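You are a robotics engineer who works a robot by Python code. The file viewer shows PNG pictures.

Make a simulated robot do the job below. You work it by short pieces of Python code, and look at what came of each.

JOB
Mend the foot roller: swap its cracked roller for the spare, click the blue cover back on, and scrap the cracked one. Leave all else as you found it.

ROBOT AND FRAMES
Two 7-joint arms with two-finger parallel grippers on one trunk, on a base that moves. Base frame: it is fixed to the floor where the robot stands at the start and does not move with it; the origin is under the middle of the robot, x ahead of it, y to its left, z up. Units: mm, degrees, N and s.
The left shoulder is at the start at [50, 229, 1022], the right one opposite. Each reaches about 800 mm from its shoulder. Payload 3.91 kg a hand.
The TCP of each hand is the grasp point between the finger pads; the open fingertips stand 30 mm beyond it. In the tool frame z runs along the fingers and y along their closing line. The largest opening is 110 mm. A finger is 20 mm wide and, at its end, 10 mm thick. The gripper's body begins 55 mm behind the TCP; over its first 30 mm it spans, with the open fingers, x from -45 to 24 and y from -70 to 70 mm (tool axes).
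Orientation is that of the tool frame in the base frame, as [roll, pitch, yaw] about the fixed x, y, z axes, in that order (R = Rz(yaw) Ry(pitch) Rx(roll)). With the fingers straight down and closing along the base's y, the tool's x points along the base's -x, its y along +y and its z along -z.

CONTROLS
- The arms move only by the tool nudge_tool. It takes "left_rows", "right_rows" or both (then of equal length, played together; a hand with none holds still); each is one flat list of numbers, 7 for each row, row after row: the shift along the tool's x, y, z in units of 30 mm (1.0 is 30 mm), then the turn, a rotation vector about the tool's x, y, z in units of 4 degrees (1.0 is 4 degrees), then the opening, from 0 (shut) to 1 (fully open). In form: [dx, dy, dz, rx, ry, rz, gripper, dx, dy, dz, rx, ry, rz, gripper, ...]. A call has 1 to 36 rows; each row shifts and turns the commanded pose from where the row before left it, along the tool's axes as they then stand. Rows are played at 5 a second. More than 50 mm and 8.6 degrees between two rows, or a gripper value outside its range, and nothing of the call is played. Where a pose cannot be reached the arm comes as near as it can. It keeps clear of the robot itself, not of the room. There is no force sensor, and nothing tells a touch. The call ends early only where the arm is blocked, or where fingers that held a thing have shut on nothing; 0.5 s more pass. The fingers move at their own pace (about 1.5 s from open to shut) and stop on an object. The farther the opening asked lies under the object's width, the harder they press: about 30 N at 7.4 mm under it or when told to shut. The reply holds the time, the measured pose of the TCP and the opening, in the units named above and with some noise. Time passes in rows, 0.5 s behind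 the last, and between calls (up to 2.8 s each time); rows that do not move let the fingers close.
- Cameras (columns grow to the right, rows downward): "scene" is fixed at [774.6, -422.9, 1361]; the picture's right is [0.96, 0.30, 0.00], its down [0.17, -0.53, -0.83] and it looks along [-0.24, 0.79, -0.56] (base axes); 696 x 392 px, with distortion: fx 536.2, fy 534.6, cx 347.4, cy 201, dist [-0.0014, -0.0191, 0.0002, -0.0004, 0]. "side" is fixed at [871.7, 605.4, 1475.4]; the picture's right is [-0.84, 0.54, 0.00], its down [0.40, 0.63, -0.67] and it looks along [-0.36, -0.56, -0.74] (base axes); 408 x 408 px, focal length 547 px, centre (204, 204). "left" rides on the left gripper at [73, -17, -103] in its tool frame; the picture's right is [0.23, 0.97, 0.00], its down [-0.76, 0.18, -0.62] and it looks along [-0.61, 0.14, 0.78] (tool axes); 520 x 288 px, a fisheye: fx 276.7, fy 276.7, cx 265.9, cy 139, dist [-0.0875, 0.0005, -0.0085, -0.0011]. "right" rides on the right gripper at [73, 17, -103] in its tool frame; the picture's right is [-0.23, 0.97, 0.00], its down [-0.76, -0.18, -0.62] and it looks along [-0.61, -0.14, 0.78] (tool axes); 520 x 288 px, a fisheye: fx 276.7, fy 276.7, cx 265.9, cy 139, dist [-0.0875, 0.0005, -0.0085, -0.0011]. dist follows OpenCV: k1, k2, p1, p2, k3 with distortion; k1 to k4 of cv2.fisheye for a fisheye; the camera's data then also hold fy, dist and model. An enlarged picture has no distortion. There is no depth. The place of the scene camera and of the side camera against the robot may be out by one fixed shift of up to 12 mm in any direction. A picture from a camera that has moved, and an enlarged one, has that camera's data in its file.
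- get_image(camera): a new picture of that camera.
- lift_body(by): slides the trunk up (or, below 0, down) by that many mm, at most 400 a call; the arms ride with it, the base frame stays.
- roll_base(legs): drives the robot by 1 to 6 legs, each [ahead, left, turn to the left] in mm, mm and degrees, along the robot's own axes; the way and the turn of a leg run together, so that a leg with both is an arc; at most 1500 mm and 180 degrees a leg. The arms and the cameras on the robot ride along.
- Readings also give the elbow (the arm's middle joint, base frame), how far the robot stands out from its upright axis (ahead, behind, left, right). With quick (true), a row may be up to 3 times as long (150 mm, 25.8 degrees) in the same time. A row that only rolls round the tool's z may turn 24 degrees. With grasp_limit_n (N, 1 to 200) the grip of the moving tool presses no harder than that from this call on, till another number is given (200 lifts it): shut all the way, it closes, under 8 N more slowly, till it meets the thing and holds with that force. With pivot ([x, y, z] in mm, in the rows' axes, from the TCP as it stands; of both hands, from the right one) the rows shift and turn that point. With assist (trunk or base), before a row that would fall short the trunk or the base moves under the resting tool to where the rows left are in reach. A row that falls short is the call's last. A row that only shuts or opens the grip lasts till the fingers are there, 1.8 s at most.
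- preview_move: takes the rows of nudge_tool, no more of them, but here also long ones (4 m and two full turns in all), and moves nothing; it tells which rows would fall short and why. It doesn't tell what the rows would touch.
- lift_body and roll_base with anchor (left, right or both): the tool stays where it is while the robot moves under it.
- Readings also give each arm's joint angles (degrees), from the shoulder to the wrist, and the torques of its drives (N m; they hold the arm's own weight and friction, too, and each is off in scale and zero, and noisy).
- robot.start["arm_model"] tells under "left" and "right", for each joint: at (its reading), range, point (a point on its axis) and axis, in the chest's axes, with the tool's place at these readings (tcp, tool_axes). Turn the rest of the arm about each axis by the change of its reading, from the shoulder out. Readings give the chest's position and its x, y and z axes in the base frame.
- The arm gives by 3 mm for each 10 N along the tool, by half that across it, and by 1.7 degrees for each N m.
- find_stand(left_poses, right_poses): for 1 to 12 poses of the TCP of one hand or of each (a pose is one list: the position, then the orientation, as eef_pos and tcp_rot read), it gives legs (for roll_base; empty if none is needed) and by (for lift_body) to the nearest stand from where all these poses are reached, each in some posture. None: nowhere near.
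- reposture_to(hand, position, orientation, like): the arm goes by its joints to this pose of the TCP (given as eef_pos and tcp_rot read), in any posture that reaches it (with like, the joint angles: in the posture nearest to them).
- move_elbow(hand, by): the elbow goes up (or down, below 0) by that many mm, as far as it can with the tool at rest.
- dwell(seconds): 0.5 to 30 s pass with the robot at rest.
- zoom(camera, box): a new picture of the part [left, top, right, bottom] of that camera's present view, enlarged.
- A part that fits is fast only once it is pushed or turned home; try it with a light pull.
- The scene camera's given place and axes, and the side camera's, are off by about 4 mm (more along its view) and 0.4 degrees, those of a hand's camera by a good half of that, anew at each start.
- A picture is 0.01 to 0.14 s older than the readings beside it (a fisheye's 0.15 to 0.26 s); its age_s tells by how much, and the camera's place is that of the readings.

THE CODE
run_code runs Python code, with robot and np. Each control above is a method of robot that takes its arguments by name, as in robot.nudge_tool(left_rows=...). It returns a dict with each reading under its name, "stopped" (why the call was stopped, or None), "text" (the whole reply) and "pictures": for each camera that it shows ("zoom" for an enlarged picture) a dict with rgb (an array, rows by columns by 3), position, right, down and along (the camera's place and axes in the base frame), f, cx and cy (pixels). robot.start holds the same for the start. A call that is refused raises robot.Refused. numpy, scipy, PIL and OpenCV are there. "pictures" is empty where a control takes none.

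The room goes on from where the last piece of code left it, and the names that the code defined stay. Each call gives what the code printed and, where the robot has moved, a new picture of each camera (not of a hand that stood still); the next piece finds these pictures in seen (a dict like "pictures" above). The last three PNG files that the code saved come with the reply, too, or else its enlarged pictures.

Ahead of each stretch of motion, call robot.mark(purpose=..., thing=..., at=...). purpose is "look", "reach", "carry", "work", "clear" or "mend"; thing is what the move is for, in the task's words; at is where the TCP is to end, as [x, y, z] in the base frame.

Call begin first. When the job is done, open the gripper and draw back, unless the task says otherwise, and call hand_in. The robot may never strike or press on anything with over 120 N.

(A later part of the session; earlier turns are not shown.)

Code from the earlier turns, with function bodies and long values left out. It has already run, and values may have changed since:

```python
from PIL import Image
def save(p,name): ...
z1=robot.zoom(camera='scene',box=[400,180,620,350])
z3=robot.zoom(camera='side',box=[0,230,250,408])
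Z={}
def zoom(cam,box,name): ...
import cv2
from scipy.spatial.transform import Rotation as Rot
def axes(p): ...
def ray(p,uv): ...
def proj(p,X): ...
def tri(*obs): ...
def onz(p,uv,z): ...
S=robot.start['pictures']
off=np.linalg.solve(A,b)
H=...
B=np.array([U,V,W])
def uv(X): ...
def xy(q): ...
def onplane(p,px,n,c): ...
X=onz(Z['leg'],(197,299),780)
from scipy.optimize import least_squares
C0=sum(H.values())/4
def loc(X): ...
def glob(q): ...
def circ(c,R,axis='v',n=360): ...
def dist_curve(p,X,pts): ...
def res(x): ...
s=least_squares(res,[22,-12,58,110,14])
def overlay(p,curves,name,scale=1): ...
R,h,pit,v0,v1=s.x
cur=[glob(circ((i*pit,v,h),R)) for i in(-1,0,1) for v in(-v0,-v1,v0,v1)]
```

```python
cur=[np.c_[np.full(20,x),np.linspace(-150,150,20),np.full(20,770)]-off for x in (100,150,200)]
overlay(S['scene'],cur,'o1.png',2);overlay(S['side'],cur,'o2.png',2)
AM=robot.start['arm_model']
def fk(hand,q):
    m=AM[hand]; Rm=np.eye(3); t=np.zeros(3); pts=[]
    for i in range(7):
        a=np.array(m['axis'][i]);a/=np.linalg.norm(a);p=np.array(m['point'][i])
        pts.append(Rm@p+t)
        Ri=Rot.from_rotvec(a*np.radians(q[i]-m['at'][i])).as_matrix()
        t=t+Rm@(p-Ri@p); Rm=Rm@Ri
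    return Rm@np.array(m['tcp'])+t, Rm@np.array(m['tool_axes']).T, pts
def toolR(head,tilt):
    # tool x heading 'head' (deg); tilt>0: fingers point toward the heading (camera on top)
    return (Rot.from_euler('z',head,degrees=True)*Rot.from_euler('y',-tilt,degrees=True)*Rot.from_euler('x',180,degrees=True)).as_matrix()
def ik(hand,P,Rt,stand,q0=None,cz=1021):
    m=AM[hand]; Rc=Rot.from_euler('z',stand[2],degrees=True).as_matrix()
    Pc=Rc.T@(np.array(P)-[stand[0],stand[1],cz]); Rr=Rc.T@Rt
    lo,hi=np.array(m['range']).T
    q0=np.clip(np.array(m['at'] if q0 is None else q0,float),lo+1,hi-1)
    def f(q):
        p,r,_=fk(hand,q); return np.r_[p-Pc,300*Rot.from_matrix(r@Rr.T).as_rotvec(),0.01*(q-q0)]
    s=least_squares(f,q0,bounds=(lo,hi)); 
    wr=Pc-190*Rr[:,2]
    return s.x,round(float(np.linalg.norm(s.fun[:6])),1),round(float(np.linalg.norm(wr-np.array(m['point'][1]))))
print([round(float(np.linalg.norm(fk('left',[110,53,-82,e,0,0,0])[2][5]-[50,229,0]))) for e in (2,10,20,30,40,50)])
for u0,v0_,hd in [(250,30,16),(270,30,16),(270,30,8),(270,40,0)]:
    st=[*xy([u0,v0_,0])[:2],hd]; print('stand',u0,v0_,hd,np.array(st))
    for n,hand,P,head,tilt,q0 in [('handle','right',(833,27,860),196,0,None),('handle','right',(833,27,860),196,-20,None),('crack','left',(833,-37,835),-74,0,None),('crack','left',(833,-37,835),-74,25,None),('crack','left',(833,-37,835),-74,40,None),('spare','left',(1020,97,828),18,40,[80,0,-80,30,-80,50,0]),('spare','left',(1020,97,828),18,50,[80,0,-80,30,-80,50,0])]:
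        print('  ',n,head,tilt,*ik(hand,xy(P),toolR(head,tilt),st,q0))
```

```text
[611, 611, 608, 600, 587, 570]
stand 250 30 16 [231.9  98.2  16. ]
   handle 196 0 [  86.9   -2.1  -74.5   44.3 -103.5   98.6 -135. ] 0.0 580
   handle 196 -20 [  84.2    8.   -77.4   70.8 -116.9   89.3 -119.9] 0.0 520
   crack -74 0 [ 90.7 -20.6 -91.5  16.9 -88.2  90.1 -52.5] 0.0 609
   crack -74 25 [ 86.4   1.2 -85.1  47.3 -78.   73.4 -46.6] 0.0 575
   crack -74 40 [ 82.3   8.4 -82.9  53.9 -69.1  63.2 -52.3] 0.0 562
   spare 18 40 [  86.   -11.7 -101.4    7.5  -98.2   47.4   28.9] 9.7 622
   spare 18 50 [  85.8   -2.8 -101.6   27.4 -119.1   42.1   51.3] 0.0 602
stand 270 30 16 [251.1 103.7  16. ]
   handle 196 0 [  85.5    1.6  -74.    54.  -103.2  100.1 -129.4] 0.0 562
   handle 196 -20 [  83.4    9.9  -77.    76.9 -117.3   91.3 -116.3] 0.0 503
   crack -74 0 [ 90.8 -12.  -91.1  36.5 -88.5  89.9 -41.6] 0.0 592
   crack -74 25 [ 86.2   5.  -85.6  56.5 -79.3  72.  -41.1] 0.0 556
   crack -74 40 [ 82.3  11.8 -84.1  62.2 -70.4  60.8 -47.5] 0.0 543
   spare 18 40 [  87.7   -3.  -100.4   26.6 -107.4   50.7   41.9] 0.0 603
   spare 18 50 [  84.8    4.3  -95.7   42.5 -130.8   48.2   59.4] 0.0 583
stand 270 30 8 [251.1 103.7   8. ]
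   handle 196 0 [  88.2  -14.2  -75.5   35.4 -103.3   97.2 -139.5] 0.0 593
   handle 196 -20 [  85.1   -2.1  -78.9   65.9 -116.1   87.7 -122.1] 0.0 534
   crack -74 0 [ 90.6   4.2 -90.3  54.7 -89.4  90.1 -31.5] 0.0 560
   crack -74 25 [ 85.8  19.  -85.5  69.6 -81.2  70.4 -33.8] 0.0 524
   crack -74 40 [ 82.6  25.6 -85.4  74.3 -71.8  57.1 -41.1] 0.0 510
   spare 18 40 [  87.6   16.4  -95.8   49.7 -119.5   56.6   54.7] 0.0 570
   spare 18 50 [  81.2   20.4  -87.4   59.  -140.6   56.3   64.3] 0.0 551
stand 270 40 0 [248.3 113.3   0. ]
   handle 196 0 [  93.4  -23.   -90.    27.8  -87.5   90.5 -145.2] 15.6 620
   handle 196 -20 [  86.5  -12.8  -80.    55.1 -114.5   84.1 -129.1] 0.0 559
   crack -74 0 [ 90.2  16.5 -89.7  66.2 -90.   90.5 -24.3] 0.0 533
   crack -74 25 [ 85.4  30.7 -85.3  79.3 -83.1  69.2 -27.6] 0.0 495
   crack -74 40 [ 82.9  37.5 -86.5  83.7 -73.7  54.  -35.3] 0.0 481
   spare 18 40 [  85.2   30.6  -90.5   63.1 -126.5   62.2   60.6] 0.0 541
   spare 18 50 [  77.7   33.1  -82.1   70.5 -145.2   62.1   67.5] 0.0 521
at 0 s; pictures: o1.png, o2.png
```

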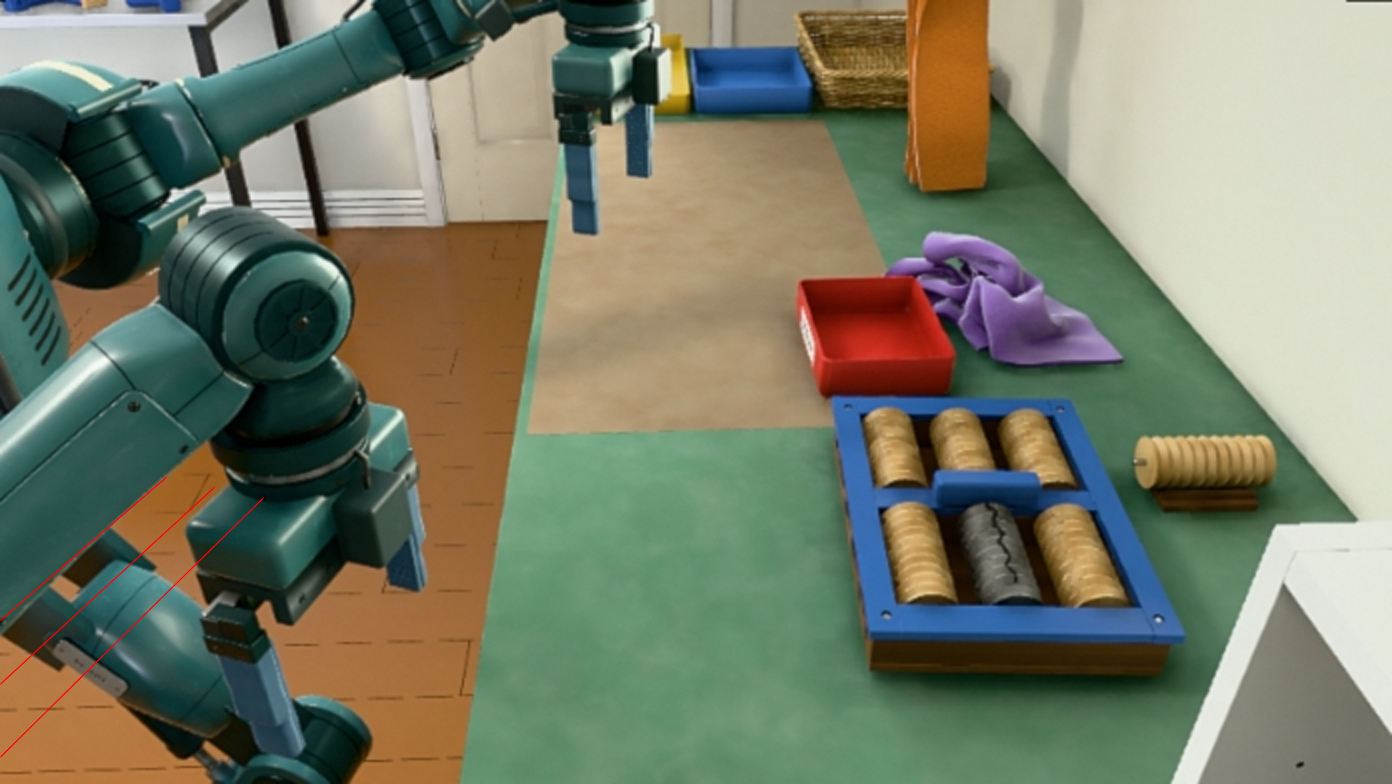

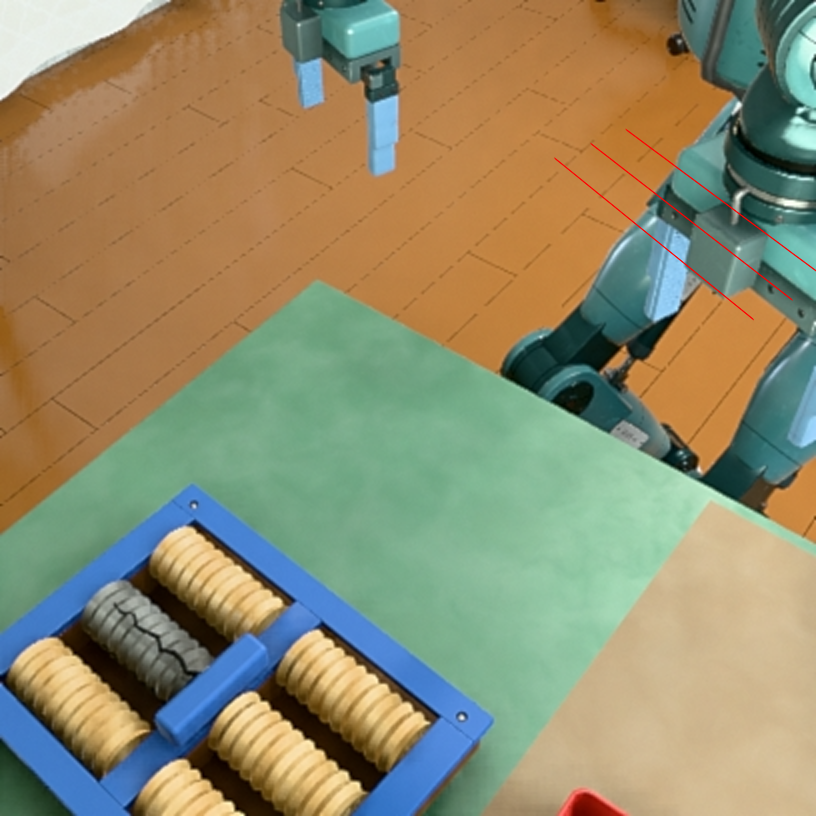

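```python
print('Lknee in',tri((Z['rw'],(303,71)),(Z['lw'],(415,172))))
print('Rknee in',tri((Z['rw'],(239,96)),(Z['lw'],(300,127))))
for z in (380,420,460): print('Rknee out',onz(Z['rw'],(214,101),z),onz(Z['rw'],(200,55),z),'Lknee out',onz(Z['lw'],(464,181),z))
# finger profile (right hand, +y finger, side face x=490)
for px in [(373,311),(386,300),(394,285),(394,262),(379,183),(389,160),(378,110),(373,60),(365,10)]:
    print(px,onplane(Z['s_rf2'],px,[1,0,0],490-off[0])-onplane(Z['s_rf2'],(373,311),[1,0,0],490-off[0]))
# shelf top corner
o,d=ray(S['scene'],(637,263))
for t in (300,350,400,450,500): print('shelf',uv(o+d*t+off))
for px in [(165,150),(288,86)]: print('shelf foot',uv(onz(S['right'],px,0)))
def pose(P,Rm): return [*map(float,P),*map(float,Rot.from_matrix(Rm).as_euler('xyz',degrees=True))]
r=robot.find_stand(left_poses=[pose(xy((833,-37,835)),toolR(-74,0)),pose(xy((1024,97,830)),toolR(18,30))],right_poses=[pose(xy((826,27,860)),toolR(196,-15))]); print(r['text'])
for u0,v0_,hd in [(272,75,4),(265,85,0)]:
    st=[*xy([u0,v0_,0])[:2],hd]; print('stand',u0,v0_,hd,np.array(st))
    for n,hand,P,head,tilt,q0 in [('handle','right',(833,27,860),196,0,None),('handle','right',(828,27,860),196,-10,None),('crack','left',(833,-37,835),-74,0,None),('crack','left',(833,-28,830),-74,30,None),('bin','left',(785,333,840),-70,0,None),('spare','left',(1024,97,830),18,30,[80,0,-80,30,-80,50,0]),('spare','left',(1024,97,900),18,30,[80,0,-80,30,-80,50,0])]:
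        print('  ',n,head,tilt,*ik(hand,xy(P),toolR(head,tilt),st,q0))
```

```text
Lknee in (array([218.3,  98. , 382.2]), [3.8, 3.8])
Rknee in (array([ 211.3, -117.4,  361. ]), [2.8, 2.8])
Rknee out [ 204.  -205.8  380. ] [ 113.4 -207.2  380. ] Lknee out [210.5 192.6 380. ]
Rknee out [ 216.  -198.8  420. ] [ 130.7 -200.2  420. ] Lknee out [220.3 198.9 420. ]
Rknee out [ 228.  -191.9  460. ] [ 148.1 -193.2  460. ] Lknee out [230.1 205.2 460. ]
(373, 311) [0. 0. 0.]
(386, 300) [ 0.   4.9 -1.5]
(394, 285) [ 0.   8.5 -0.5]
(394, 262) [ 0.  10.   4.6]
(379, 183) [ 0.  10.  26.2]
(389, 160) [ 0.  14.7 28.3]
(378, 110) [ 0.  14.1 42. ]
(373, 60) [ 0.  15.5 53.8]
(365, 10) [ 0.  15.9 66. ]
shelf [ 759.2 -422.2 1183.5]
shelf [ 782.2 -388.3 1154.9]
shelf [ 805.3 -354.4 1126.2]
shelf [ 828.3 -320.5 1097.6]
shelf [ 851.4 -286.7 1068.9]
shelf foot [  901.5 -1119.1     0. ]
shelf foot [ 892.5 -383.9    0. ]
legs: None
by: None
stand 272 75 4 [240.5 147.5   4. ]
   handle 196 0 [  88.1  -12.9  -75.5   37.1 -103.1   97.4 -143.1] 0.0 591
   handle 196 -10 [  85.9   -4.5  -76.8   57.  -108.4   92.3 -132.5] 0.0 555
   crack -74 0 [ 90.6   2.4 -90.4  51.5 -89.3  90.1 -28.9] 0.0 567
   crack -74 30 [ 83.7  22.2 -84.5  72.7 -81.6  64.9 -31. ] 0.0 515
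   bin -70 0 [ 92.9  67.7 -92.  101.1 -88.8  90.4 -40.6] 0.0 419
   spare 18 30 [  90.    10.   -98.8   35.1 -103.4   62.3   44.8] 0.0 594
   spare 18 30 [  96.4    9.7  -97.6   34.3 -100.6   68.4   41.8] 0.0 595
stand 265 85 0 [231.  155.2   0. ]
   handle 196 0 [  93.1  -23.   -89.5   19.9  -88.3   92.2 -153. ] 2.1 610
   handle 196 -10 [  87.1  -11.1  -77.3   47.9 -107.8   90.3 -138.6] 0.0 574
   crack -74 0 [ 90.5   6.8 -90.2  53.8 -89.5  90.2 -27. ] 0.0 562
   crack -74 30 [ 83.6  26.5 -84.4  74.7 -82.1  64.4 -29.2] 0.0 509
   bin -70 0 [ 93.6  72.4 -92.7 103.1 -88.8  90.5 -39.3] 0.0 411
   spare 18 30 [  90.3   15.8  -98.6   39.7 -105.1   63.2   47.8] 0.0 587
   spare 18 30 [  96.7   15.5  -97.6   39.  -102.1   69.2   44.8] 0.0 588
at 0 s; pictures: scene, side
```

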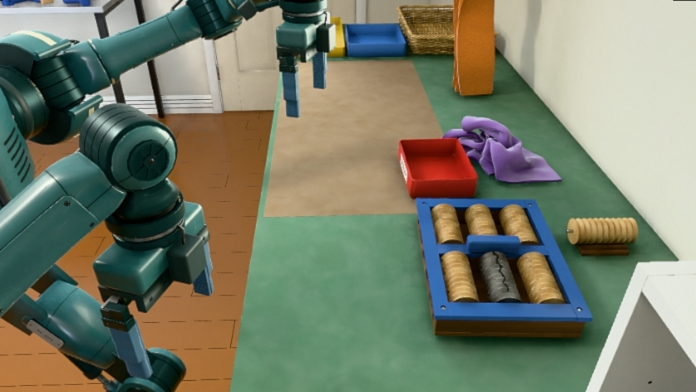

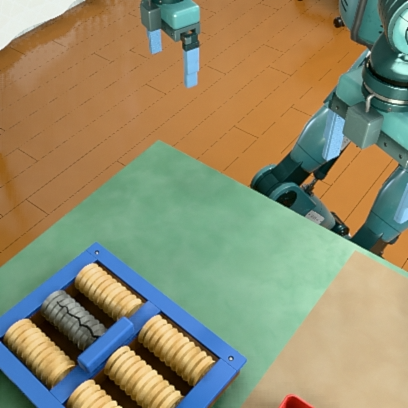

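```python
import time
def fs(name,L=None,Rr=None):
    kw={}
    if L: kw['left_poses']=[pose(xy(P),toolR(h,t)) for P,h,t in L]
    if Rr: kw['right_poses']=[pose(xy(P),toolR(h,t)) for P,h,t in Rr]
    t0=time.time(); r=robot.find_stand(**kw); print(name,r['text'].replace('\n',' | '),round(time.time()-t0,1))
fs('handle',None,[((826,27,860),196,-15)])
fs('handle0',None,[((833,27,860),196,0)])
fs('crack',[((833,-37,835),-74,0)])
fs('spare30',[((1024,97,830),18,30)])
fs('spare45',[((1020,97,830),18,45)])
fs('spare30R',None,[((1024,97,830),18,30)])
fs('both',[((833,-28,835),-74,30)],[((826,27,860),196,-15)])
```

```text
handle legs: [[225.0, 225.0, 0.0], [0.0, 0.0, 15.0]] | by: 0.0 0.6
handle0 legs: [[225.0, 300.0, 0.0], [0.0, 0.0, 15.0]] | by: 0.0 0.6
crack legs: [[225.0, 75.0, 0.0], [0.0, 0.0, -15.0]] | by: 0.0 0.5
spare30 legs: [[225.0, 75.0, 0.0], [0.0, 0.0, -30.0]] | by: 0.0 0.8
spare45 legs: [[225.0, 75.0, 0.0], [0.0, 0.0, -15.0]] | by: 0.0 0.6
spare30R legs: [[225.0, 75.0, 0.0], [0.0, 0.0, 90.0]] | by: 0.0 0.4
both legs: [[225.0, 150.0, 0.0]] | by: 0.0 0.5
at 0 s; pictures: scene, side
```

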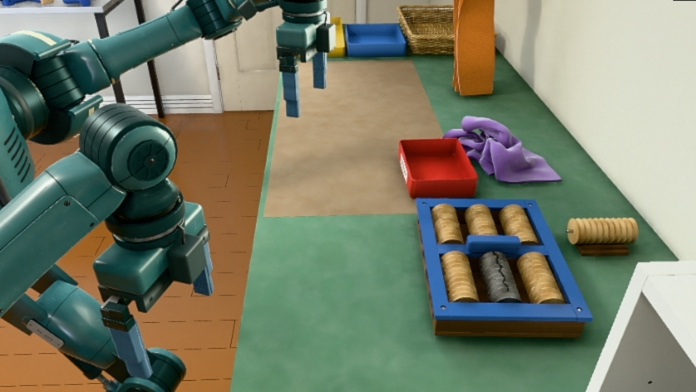

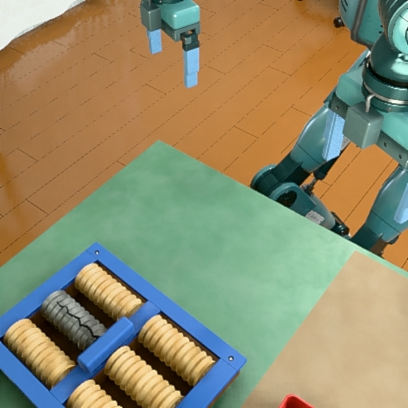

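```python
for dx,dy in [(0,75),(0,150),(75,0),(75,-75),(75,75)]:
    d=uv([dx,dy,0])
    fs(f'both+{dx},{dy}',[(np.array((833,-28,835))+d,-74,30)],[(np.array((826,27,860))+d,196,-15)])
fs('all45',[((833,-28,835),-74,45),((1020,97,830),18,45)],[((826,27,860),196,-15)])
fs('all38',[((833,-28,835),-74,38),((1020,97,830),18,38)],[((826,27,860),196,-15)])
```

```text
both+0,75 legs: [[225.0, 225.0, 0.0], [0.0, 0.0, 15.0]] | by: 0.0 0.5
both+0,150 legs: [[225.0, 300.0, 0.0], [0.0, 0.0, 15.0]] | by: 0.0 0.6
both+75,0 legs: None | by: None 0.5
both+75,-75 legs: None | by: None 0.5
both+75,75 legs: None | by: None 0.4
all45 legs: [[225.0, 150.0, 0.0]] | by: 0.0 0.5
all38 legs: [[225.0, 150.0, 0.0]] | by: 0.0 0.5
at 0 s; pictures: scene, side
```

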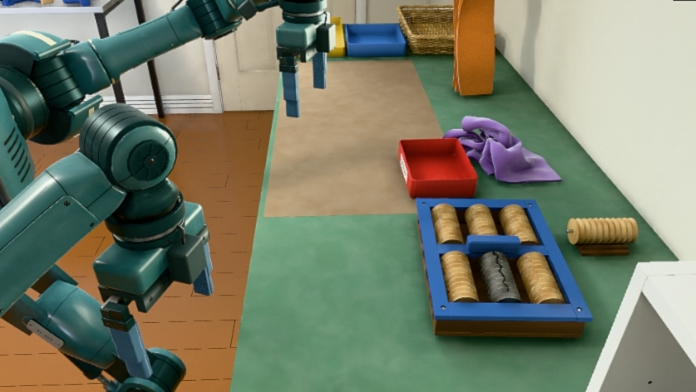

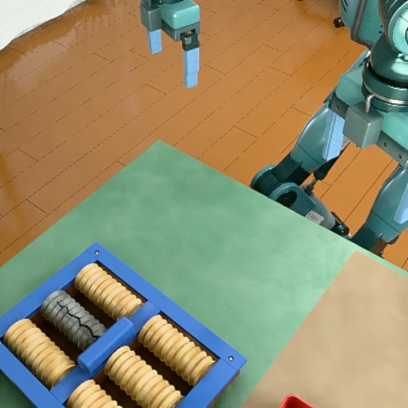

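```python
robot.mark(purpose='reach',thing='blue cover',at=[793,257,860])
r=robot.roll_base(legs=[[238.7,151,2]]); print(r['text']); last=r
```

```text
t: 2.2
left_eef_pos: [683.6, 499.7, 1036.4]
left_tcp_rot: [-179.9, 0.0, -178.0]
left_finger_gap: 110.2
left_joint angles: [110.5, 53.9, -82.0, 85.5, -78.9, 115.2, -145.0]
left_joint torques: [11.86, -2.32, 4.52, 0.12, -0.21, -0.18, -0.08]
left_elbow: [445.5, 627.7, 1095.8]
right_eef_pos: [711.2, 65.8, 954.9]
right_tcp_rot: [180.0, 0.0, -177.9]
right_finger_gap: 110.2
right_joint angles: [88.0, 24.4, -64.4, 88.7, -92.6, 114.7, -116.6]
right_joint torques: [13.43, 0.63, 6.38, 0.65, -0.05, 0.1, 0.07]
right_elbow: [575.6, -176.7, 1019.5]
trunk travel left (down, up): [-242.0, 261.0]
robot x, y, heading: [229.0, 151.1, 2.1]
stands out: [526.0, 295.0, 532.0, 412.0]
chest position: [228.0, 154.2, 1021.9]
chest axes: [[0.9993, 0.0361, -0.0001], [-0.0361, 0.9993, -0.0002], [0.0001, 0.0002, 1.0]]
at 2 s; pictures: scene, right, left, side
```

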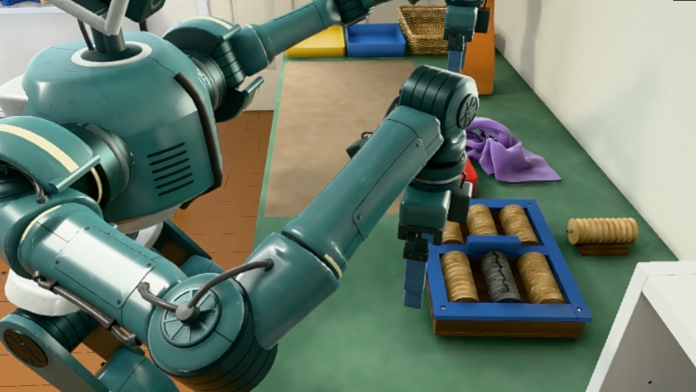

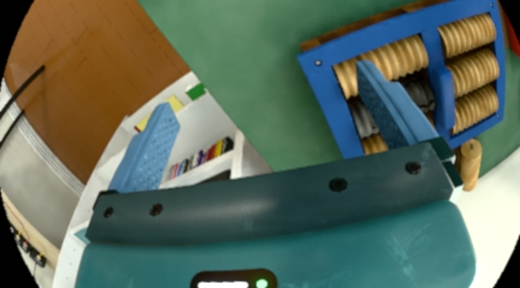

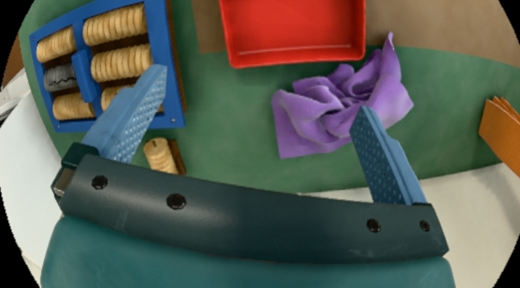

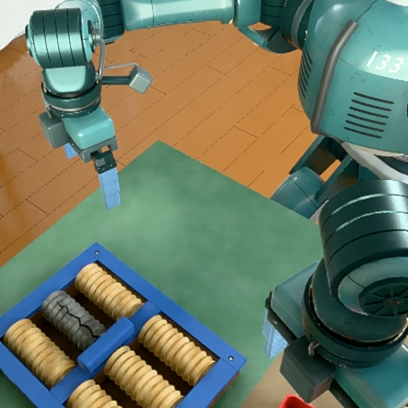

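```python
S1=dict(seen); R1=last
zoom('scene',[385,265,465,325],'a_rf')
zoom('side',[55,135,135,215],'a_rfd')
zoom('side',[245,300,315,370],'a_lfd')
for k in('left','right'): print(seen[k]['position'],robot.get_image(camera=k)['pictures'][k]['position'],robot.get_image(camera=k)['pictures'][k]['position'])
```

```text
a_rf 6.47 times; it has an f, cx and cy of its own 3467.9 -154.3 -415.5 (390, 696, 3)
a_rfd 5.10 times; it has an f, cx and cy of its own 2788.3 759.9 351.9 (408, 408, 3)
a_lfd 5.83 times; it has an f, cx and cy of its own 3186.6 -239.0 -559.5 (408, 408, 3)
[ 610.4  479.2 1138.3] [ 610.4  479.2 1138.3] [ 610.4  479.2 1138.3]
[ 637.7   80.7 1057.4] [ 637.7   80.7 1057.4] [ 637.7   80.7 1057.4]
at 2 s; pictures: a_rf.png, a_rfd.png, a_lfd.png
```

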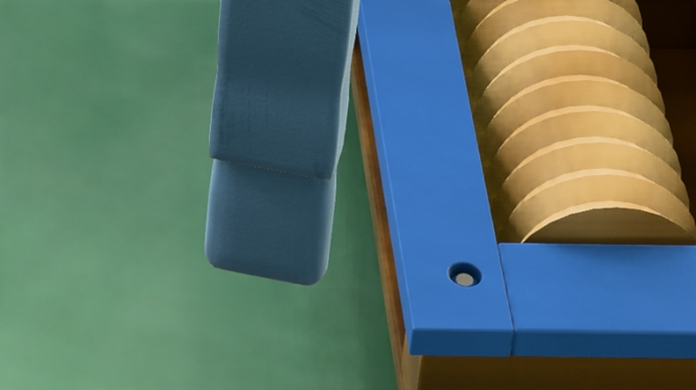

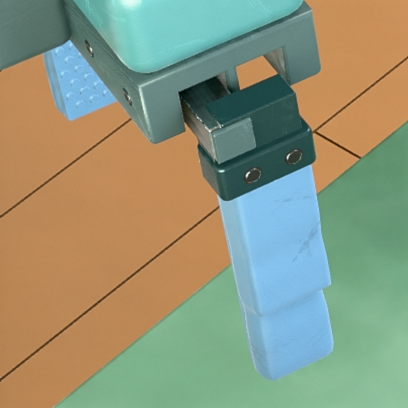

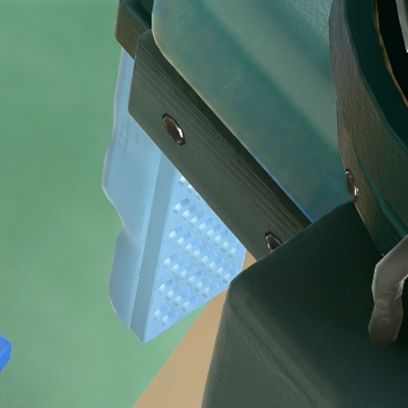

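```python
zoom('right',[290,35,350,95],'a_rNL')
zoom('right',[460,85,520,135],'a_rFR')
zoom('right',[445,130,505,195],'a_rsp')
```

```text
a_rNL 7.01 times; it has an f, cx and cy of its own 1939.9 -154.1 822.6 (520, 520, 3)
a_rFR 2.30 times; it has an f, cx and cy of its own 636.2 -578.4 382.6 (520, 520, 3)
a_rsp 2.93 times; it has an f, cx and cy of its own 810.9 -649.4 144.1 (520, 520, 3)
at 2 s; pictures: a_rNL.png, a_rFR.png, a_rsp.png
```

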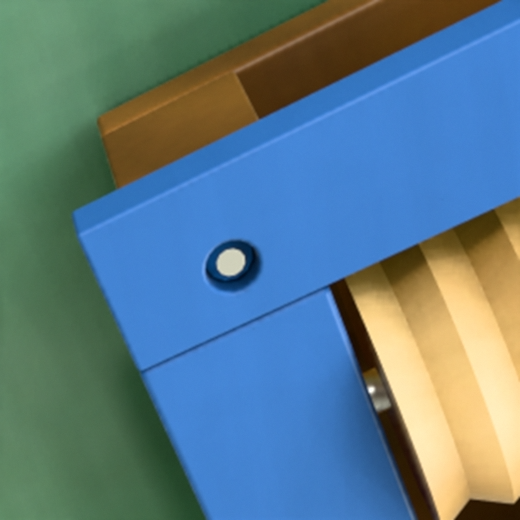

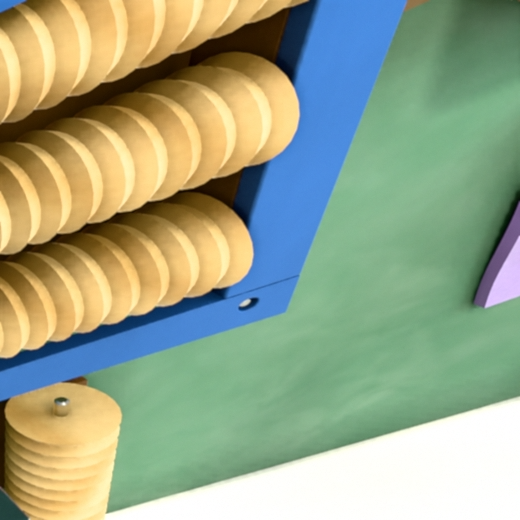

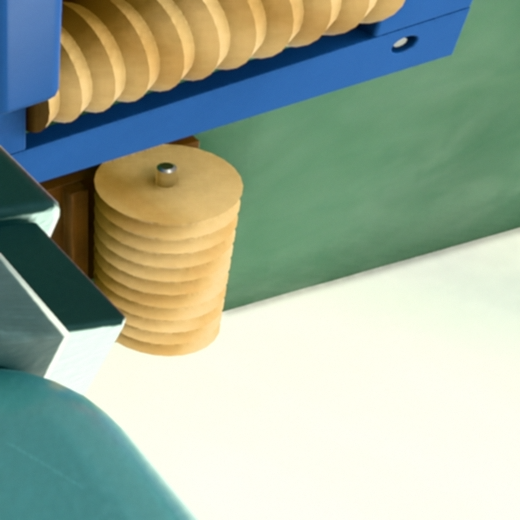

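```python
zoom('left',[130,105,200,180],'a_lFR')
zoom('left',[20,15,85,140],'a_lN')
zoom('left',[210,0,380,80],'a_lbin')
```

```text
a_lFR 6.03 times; it has an f, cx and cy of its own 1668.3 926.7 235.7 (520, 520, 3)
a_lN 0.87 times; it has an f, cx and cy of its own 241.8 518.4 518.4 (520, 520, 3)
a_lbin 2.53 times; it has an f, cx and cy of its own 699.6 162.4 554.0 (520, 520, 3)
at 2 s; pictures: a_lFR.png, a_lN.png, a_lbin.png
```

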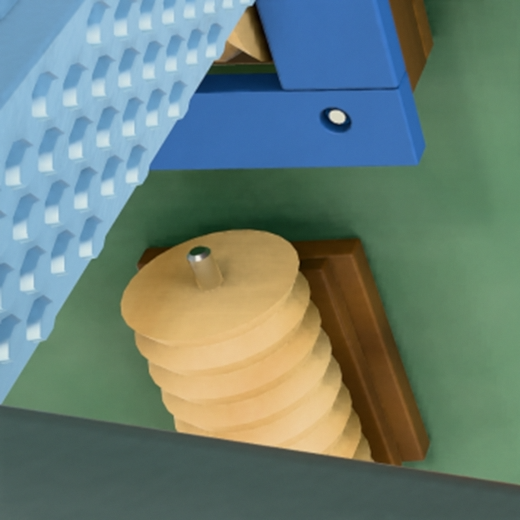

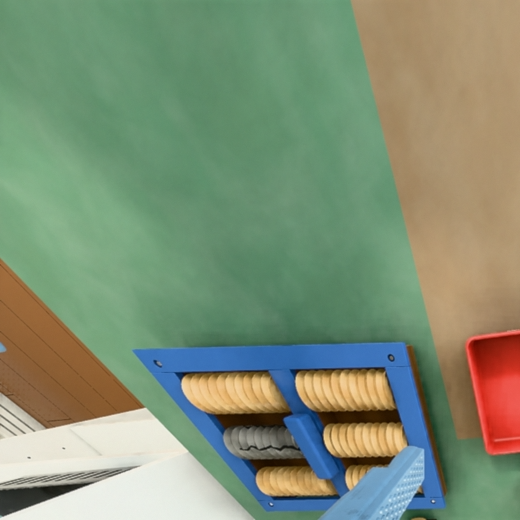

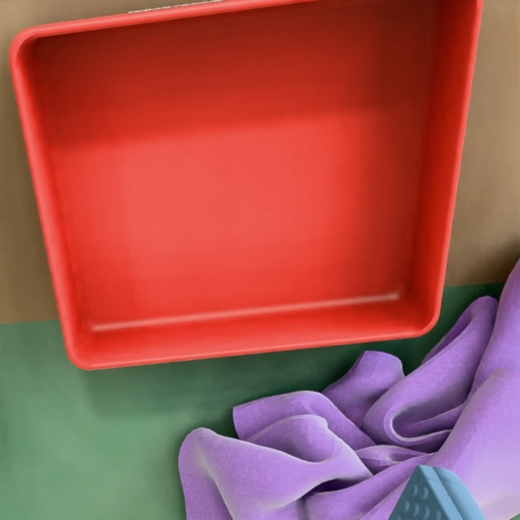

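```python
zoom('left',[135,50,190,105],'c_l1')
zoom('left',[335,90,390,145],'c_l2')
zoom('right',[145,88,200,143],'c_r1')
zoom('right',[335,48,390,103],'c_r2')
Image.fromarray(np.hstack([Z['c_l1']['rgb'],Z['c_l2']['rgb']])).save('o1.png')
Image.fromarray(np.hstack([Z['c_r1']['rgb'],Z['c_r2']['rgb']])).save('o2.png')
```

```text
c_l1 7.00 times; it has an f, cx and cy of its own 1936.0 1072.4 748.3 (520, 520, 3)
c_l2 7.01 times; it has an f, cx and cy of its own 1939.9 -473.3 428.1 (520, 520, 3)
c_r1 7.01 times; it has an f, cx and cy of its own 1939.9 966.4 442.8 (520, 520, 3)
c_r2 7.01 times; it has an f, cx and cy of its own 1939.9 -495.7 760.4 (520, 520, 3)
at 2 s; pictures: c_r2.png, o1.png, o2.png
```

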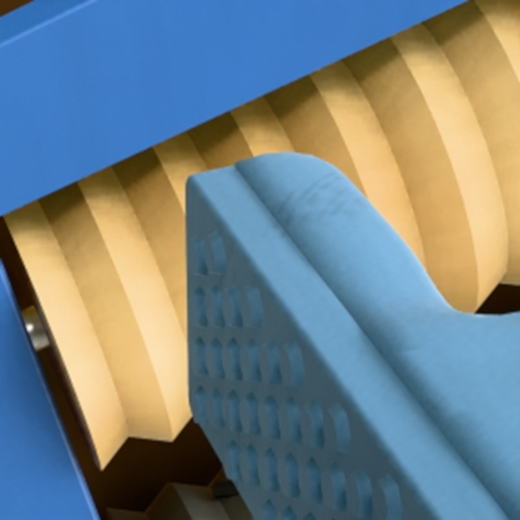

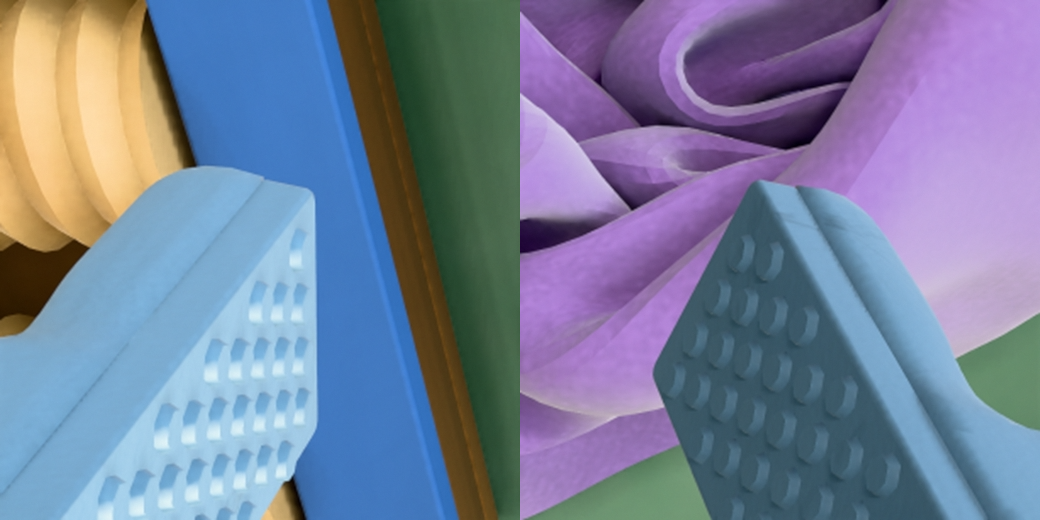

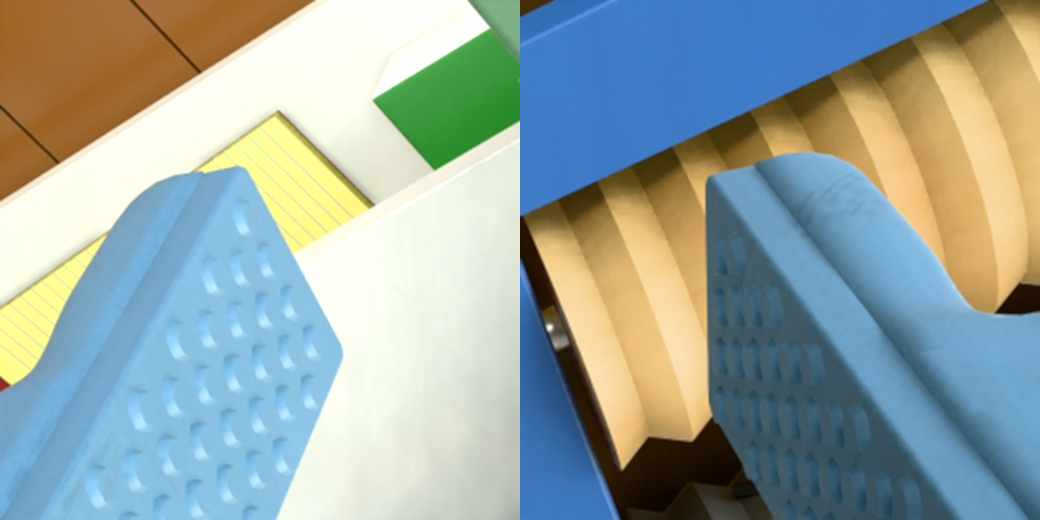

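```python
CAMT={'left':np.array([73,-17,-103.]),'right':np.array([73,17,-103.])}
def orth(M):
    U_,_,Vt=np.linalg.svd(np.array(M,float)); return U_@Vt
CAMR={'left':orth([[0.2275,0.9738,0],[-0.762,0.178,-0.6226],[-0.6063,0.1417,0.7825]]),'right':orth([[-0.2275,0.9738,0],[-0.762,-0.178,-0.6226],[-0.6063,-0.1417,0.7825]])}
def handpose(r,hand,pic=None):
    P=[np.array(r[hand+'_eef_pos'],float)]; Rs=[Rot.from_euler('xyz',r[hand+'_tcp_rot'],degrees=True).as_matrix()]
    if pic is not None:
        Rm=axes(pic).T@CAMR[hand]; Rs.append(Rm); P.append(np.array(pic['position'])-Rm@CAMT[hand])
    return np.mean(P,0),orth(np.mean(Rs,0))
FR={'L0':('left',)+handpose(robot.start,'left',S['left']),'R0':('right',)+handpose(robot.start,'right',S['right']),
    'L1':('left',)+handpose(R1,'left',S1['left']),'R1':('right',)+handpose(R1,'right',S1['right'])}
def cdir(p,px):
    o,d=ray(p,px); return axes(p)@d
OBS=[]
def ob(cam,pic,px,pt,sig=1.5):
    p=Z[pic] if isinstance(pic,str) else pic
    OBS.append((cam,cdir(p,px),pt,max(sig/p['f'],0.0007 if cam in('scene','side') else 0.0012),pic if isinstance(pic,str) else 'raw'))
hs={'NL':(-1,-1),'NR':(1,-1),'FL':(-1,1),'FR':(1,1)}
for cam,pic,px,k in [('scene','nearl',(186,163),'NL'),('scene','nearr',(462.5,174),'NR'),('scene','far',(69.5,135.5),'FL'),('scene','far',(596.5,142.5),'FR'),('side','s_c1',(188,113),'NL'),('side','s_c2',(260,170),'FL'),
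  ('L0','l_c',(306,236),'FL'),('R0','r_c',(424.5,122),'FL'),('R0','r_c',(328,278),'FR'),('R1','a_rNL',(232,265),'NL'),('R1','a_rFR',(248,303.5),'FR'),('R1','a_rsp',(404.5,44.5),'FR'),
  ('L1','a_lFR',(336,119),'FR'),('L1','a_lN',(157.5,363.5),'NL'),('L1','a_lN',(391,357.5),'FL'),('L1','a_lN',(271.5,504),'NR')]: ob(cam,pic,px,('hole',k),1.0)
for cam,pic,px,k in [('scene','nearl',(137,214),'NL'),('scene','nearr',(543,225),'NR'),('scene','far',(30,111),'FL'),('scene','far',(622,119),'FR'),('side','s_c1',(184,59),'NL'),('side','s_c2',(341,174),'FL'),
  ('L0','l_c',(362,197),'FL'),('R1','a_rNL',(79,236),'NL'),('R1','a_rFR',(286,312),'FR'),('L1','a_lFR',(418,164),'FR')]: ob(cam,pic,px,('corner',k),2)
for cam,pic,px,fr,t in [('L1','c_l1',(314,189),'L1',(10,-55,30)),('L1','c_l1',(318,430),'L1',(-10,-55,30)),('L1','c_l2',(236,179),'L1',(10,55,30)),('L1','c_l2',(132,374),'L1',(-10,55,30)),
 ('R1','c_r1',(244,165),'R1',(10,-55,30)),('R1','c_r1',(344,353),'R1',(-10,-55,30)),('R1','c_r2',(186,177),'R1',(10,55,30)),('R1','c_r2',(189,402),'R1',(-10,55,30)),
 ('scene','s_rf2',(291,293),'R0',(10,55,30)),('scene','s_rf2',(373,311),'R0',(-10,55,30)),('side','d_rf',(86,199),'R0',(-10,-55,30)),('side','d_rf',(136,183),'R0',(10,-55,30)),
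 ('scene','s_lf',(387,220),'L0',(10,55,30)),('scene','s_lf',(436,225),'L0',(-10,55,30)),('side','a_rfd',(69,121),'R1',(-10,-55,30)),('side','a_lfd',(145,344),'L1',(-10,-55,30))]: ob(cam,pic,px,('tool',fr,t),2)
ob('scene','a_rf',(261,277),('tool','R1',(0,-63,29.3)),4)
for cam,pic,px in [('scene','z2',(162,176)),('R1','a_rsp',(166,169)),('R1','a_rFR',(61.5,402.5)),('L1','a_lFR',(199,254))]: ob(cam,pic,px,('free','pin'))
FREE={'pin':xy([973,94,814])}
def unpack(x):
    D={'obj':x[:8],'common':x[8:11]}; i=11
    for k in('scene','side','left','right'): D[k]=x[i:i+6]; i+=6
    for k in FR: D[k]=x[i:i+6]; i+=6
    for k in FREE: D['f_'+k]=FREE[k]+x[i:i+3]; i+=3
    return D
def rv(v): return cv2.Rodrigues(np.radians(np.array(v,float)))[0]
def frame(D,k):
    h_,P,Rm=FR[k]; return P+D[k][:3], rv(D[k][3:])@Rm
def handcam(D,hand,P,Rm):
    return P+Rm@(CAMT[hand]+D[hand][:3]), rv(D[hand][3:])@CAMR[hand]@Rm.T
def campose(D,cam):
    if cam in('scene','side'): return S[cam]['position']+D['common']+D[cam][:3], rv(D[cam][3:])@axes(S[cam])
    return handcam(D,FR[cam][0],*frame(D,cam))
def objpt(D,q):
    o=D['obj']; return o[:3]+np.array(q,float)@rv([0,0,o[3]]).T
def point(D,pt):
    o=D['obj']
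    if pt[0]=='hole': return objpt(D,[hs[pt[1]][0]*o[4],hs[pt[1]][1]*o[5],0])
    if pt[0]=='corner': return objpt(D,[hs[pt[1]][0]*o[6],hs[pt[1]][1]*o[7],0])
    if pt[0]=='tool': P,Rm=frame(D,pt[1]); return P+Rm@np.array(pt[2],float)
    return D['f_'+pt[1]]
def bres(x,show=False):
    D=unpack(x); r=[D['common']/7]
    for k in('scene','side'): r+=[D[k][:3]/3,D[k][3:]/0.3]
    for k in('left','right'): r+=[D[k][:3]/1.6,D[k][3:]/0.2]
    for k in FR: r+=[D[k][:3]/0.7,D[k][3:]/0.05]
    cp={}
    for cam,d,pt,sig,pic in OBS:
        if cam not in cp: cp[cam]=campose(D,cam)
        o,A=cp[cam]; c=A@(point(D,pt)-o); n=np.linalg.norm(c); e=c/n-d; r.append(e/sig)
        if show and np.linalg.norm(e/sig)>1.5: print(cam,pic,pt,round(np.linalg.norm(e)*n,2),'mm')
    return np.concatenate(r)
def bundle():
    x0=np.zeros(11+24+6*len(FR)+3*len(FREE)); x0[:8]=[793,257,827,16.1,92.4,126.3,105.2,141.8]
    s=least_squares(bres,x0,loss='soft_l1',f_scale=2); D=unpack(s.x); bres(s.x,True)
    sd=np.sqrt(np.diag(np.linalg.inv(s.jac.T@s.jac)))
    with np.printoptions(precision=2):
        for k,v in D.items(): print(k,v)
        print('sd obj',sd[:8],'cost',s.cost)
    return D
D=bundle()
print(uv(D['obj'][:3]),uv(D['f_pin']))
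```

```text
L1 c_l1 ('tool', 'L1', (-10, -55, 30)) 0.35 mm
L1 c_l2 ('tool', 'L1', (10, 55, 30)) 0.3 mm
L1 c_l2 ('tool', 'L1', (-10, 55, 30)) 0.34 mm
R1 c_r1 ('tool', 'R1', (10, -55, 30)) 0.38 mm
R1 c_r1 ('tool', 'R1', (-10, -55, 30)) 0.47 mm
R1 c_r2 ('tool', 'R1', (10, 55, 30)) 0.43 mm
R1 c_r2 ('tool', 'R1', (-10, 55, 30)) 0.73 mm
scene a_rf ('tool', 'R1', (0, -63, 29.3)) 1.19 mm
obj [794.64 260.43 827.12  16.36  93.05 126.85 105.73 142.55]
common [-2.81 -3.6  -2.44]
scene [-0.09 -2.56  0.54  0.12  0.04  0.23]
side [-0.42  1.79 -0.99 -0.    0.01  0.06]
left [ 0.16  0.92  3.72 -0.11 -0.02 -0.1 ]
right [ 1.16  1.   -2.89  0.04 -0.48 -0.27]
L0 [ 0.38 -0.03  0.05 -0.   -0.   -0.  ]
R0 [ 0.28  0.46 -0.03 -0.    0.    0.  ]
L1 [-0.26 -0.08 -0.22  0.01  0.01 -0.  ]
R1 [-0.37 -0.3   0.23  0.03 -0.   -0.  ]
f_pin [913.16 372.56 808.93]
sd obj [0.66 0.56 0.68 0.1  0.3  0.31 0.33 0.34] cost 31.268053820043008
[835.7  29.8 827.1] [980.7 104.7 808.9]
at 2 s; pictures: none, as the robot has not moved
```

```python
from scipy.spatial.transform import Slerp
from scipy.ndimage import gaussian_filter1d
cmd={'left':list(frame(D,'L1'))+[110.],'right':list(frame(D,'R1'))+[110.]}
def path(hand,wps,vmax=32,wmax=7,n=None,blend=12):
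    # wps: list of (P,R,opening mm); rounded corners, eased ends
    pts=[tuple(cmd[hand])]+[(np.array(a,float),b,float(c)) for a,b,c in wps]
    L=[max(np.linalg.norm(b[0]-a[0]),np.degrees(Rot.from_matrix(b[1]@a[1].T).magnitude())*vmax/wmax,1e-3) for a,b in zip(pts,pts[1:])]
    s=np.r_[0,np.cumsum(L)]; N=1000; t=np.linspace(0,s[-1],N)
    Pd=np.c_[tuple(np.interp(t,s,[p[0][i] for p in pts]) for i in range(3))]
    Q=Slerp(s,Rot.from_matrix([p[1] for p in pts]))(t).as_quat()
    for i in range(1,N):
        if Q[i]@Q[i-1]<0: Q[i]*=-1
    G=np.interp(t,s,[p[2] for p in pts]); A=np.c_[Pd,Q]
    if len(wps)>1 and blend>0:
        E=np.r_[2*A[0]-A[:0:-1],A,2*A[-1]-A[-2::-1]]
        A=gaussian_filter1d(E,min(blend/s[-1]*N,N/5),axis=0)[N-1:2*N-1]
    if n is None: n=max(2,int(np.ceil(s[-1]/vmax+2)))
    w=np.minimum(1,np.minimum(np.arange(1,n+1),np.arange(n,0,-1))/3); f=np.cumsum(w)/w.sum()*s[-1]
    out=[]
    for a in f:
        v=np.array([np.interp(a,t,A[:,i]) for i in range(7)]); out.append((v[:3],Rot.from_quat(v[3:]).as_matrix(),float(np.interp(a,t,G))))
    out[-1]=pts[-1]; return out
def rows(hand,poses):
    P,Rm,g=cmd[hand]; o=[]
    for P2,R2,g2 in poses:
        o+=[*(Rm.T@(P2-P)/30),*(Rot.from_matrix(Rm.T@R2).as_rotvec(degrees=True)/4),min(1,max(0,g2/110))]; P,Rm=P2,R2
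    return [float(a) for a in o]
def preview(**hp):
    r=robot.preview_move(**{h+'_rows':rows(h,p) for h,p in hp.items()}); print(r['text']); return r
LOG=[]
def play(extra={},**hp):
    global last
    r=robot.nudge_tool(**{h+'_rows':rows(h,p) for h,p in hp.items()},**extra); last=r
    print('t',r['t'],'stopped',r['stopped'],'chest',r.get('chest position'))
    for h,p in hp.items():
        cmd[h]=list(p[-1]); P,Rm=handpose(r,h,r['pictures'].get(h)); LOG.append((h,p[-1],P,Rm,r))
        print(h,'pos',P,'err',P-cmd[h][0],'rot err',np.round(Rot.from_matrix(Rm@cmd[h][1].T).as_rotvec(degrees=True),2).tolist(),'gap',r[h+'_finger_gap'],'\n  q',r[h+'_joint angles'],'tq',r[h+'_joint torques'],'elbow',r[h+'_elbow'])
    return r
YAW=D['obj'][3]
Rh=toolR(180+YAW,-15)
Ph=objpt(D,[1.3,0,10.5])-30*Rh[:,2]; print(Ph,Rh[:,2])
pre=path('right',[(Ph+[-6,-20,78],Rh,50),(Ph+[0,0,40],Rh,44)]); print(len(pre))
preview(right=pre+[(Ph,Rh,44),(Ph+[0,0,60],Rh,44)]);
```

```text
[788.4 258.6 866.6] [ 0.2  0.1 -1. ]
10
every row is in reach
at 2 s; pictures: scene, side
```

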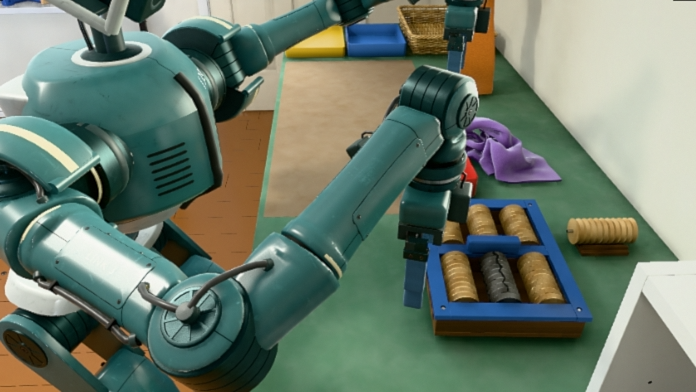

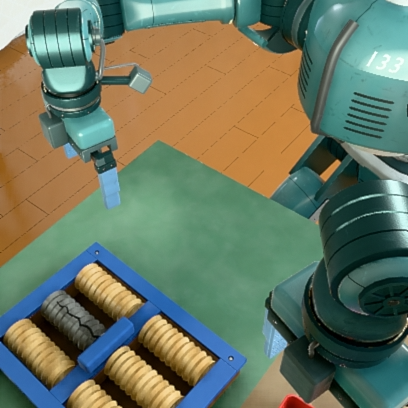

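```python
robot.mark(purpose='reach',thing='blue cover',at=[float(a) for a in Ph])
r=play(right=pre); R2=r; S2=dict(r['pictures']); print(S2.keys())
zoom('scene',[445,190,545,260],'b_s')
zoom('side',[60,280,160,380],'b_d')
zoom('right',[170,20,340,170],'b_r')
```

```text
t 4.8 stopped None chest [228.7, 154.4, 1022.4]
right pos [788.9 260.8 908.2] err [0.5 2.2 1.6] rot err [0.21, -0.04, -0.01] gap 44.7 
  q [94.5, -6.1, -82.7, 54.6, -101.1, 87.7, -133.7] tq [15.13, -0.35, 4.82, 0.03, -0.3, -0.22, 0.1] elbow [590.8, -8.4, 1048.1]
dict_keys([])
b_s 5.54 times; it has an f, cx and cy of its own 2971.3 -470.8 61.2 (390, 696, 3)
b_d 4.08 times; it has an f, cx and cy of its own 2230.6 587.5 -310.1 (408, 408, 3)
b_r 2.67 times; it has an f, cx and cy of its own 739.4 296.3 400.0 (520, 520, 3)
at 5 s; pictures: scene, right, side, b_s.png, b_d.png, b_r.png
```

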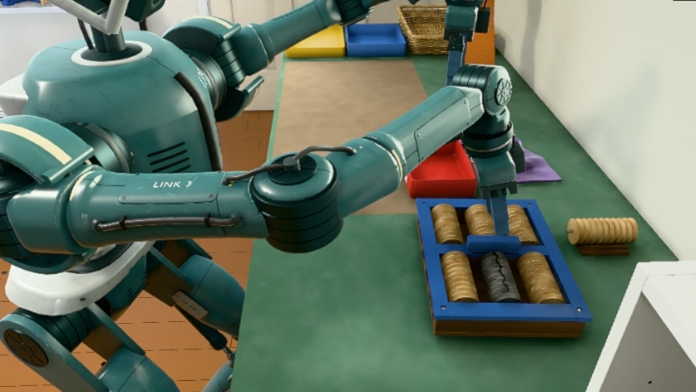

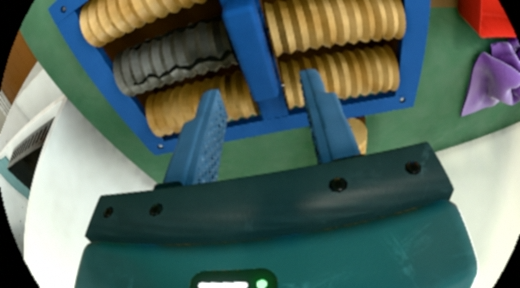

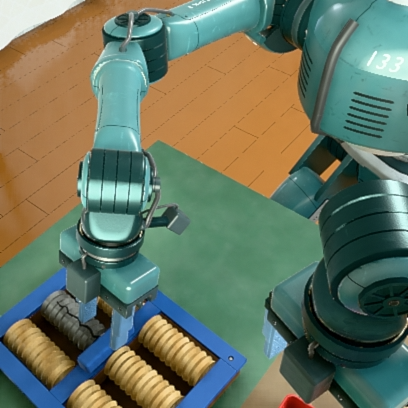

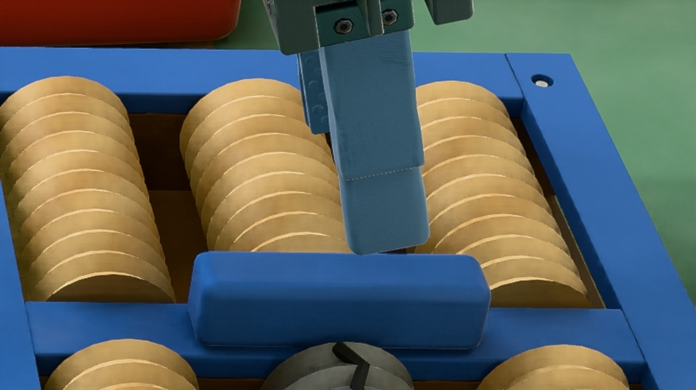

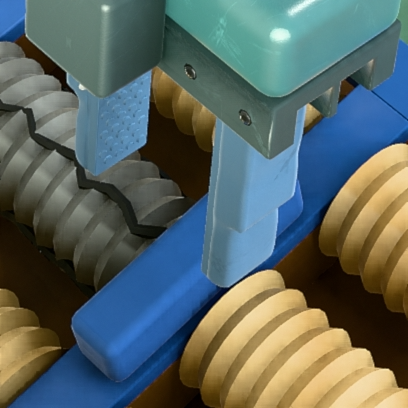

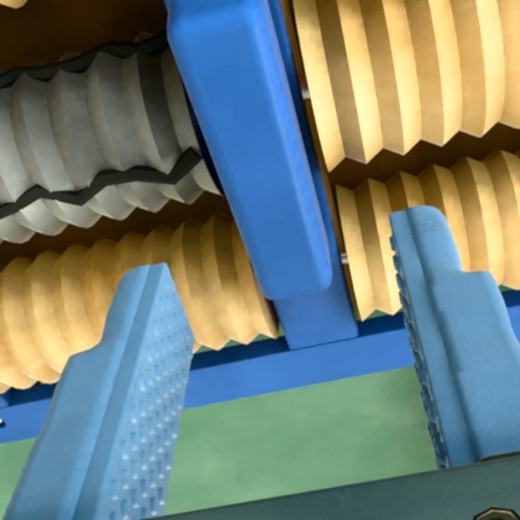

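```python
S2=dict(seen)
def zat(cam,px,half,name):
    w,h_={'scene':(696,392),'side':(408,408)}.get(cam,(520,288))
    return zoom(cam,[max(0,px[0]-half),max(0,px[1]-half),min(w,px[0]+half),min(h_,px[1]+half)],name)
zat('right',(160,145),22,'b_NR');zat('right',(402,99),22,'b_FR');zat('right',(66,12),12,'b_NL')
print(handpose(R2,'right',S2['right'])[0])
```

```text
b_NR 7.01 times; it has an f, cx and cy of its own 1939.9 1063.3 213.4 (520, 520, 3)
b_FR 7.01 times; it has an f, cx and cy of its own 1939.9 -840.8 590.2 (520, 520, 3)
b_NL 4.94 times; it has an f, cx and cy of its own 1366.5 1855.8 1277.6 (520, 520, 3)
[789.3 260.3 908.6]
at 5 s; pictures: b_NR.png, b_FR.png, b_NL.png
```

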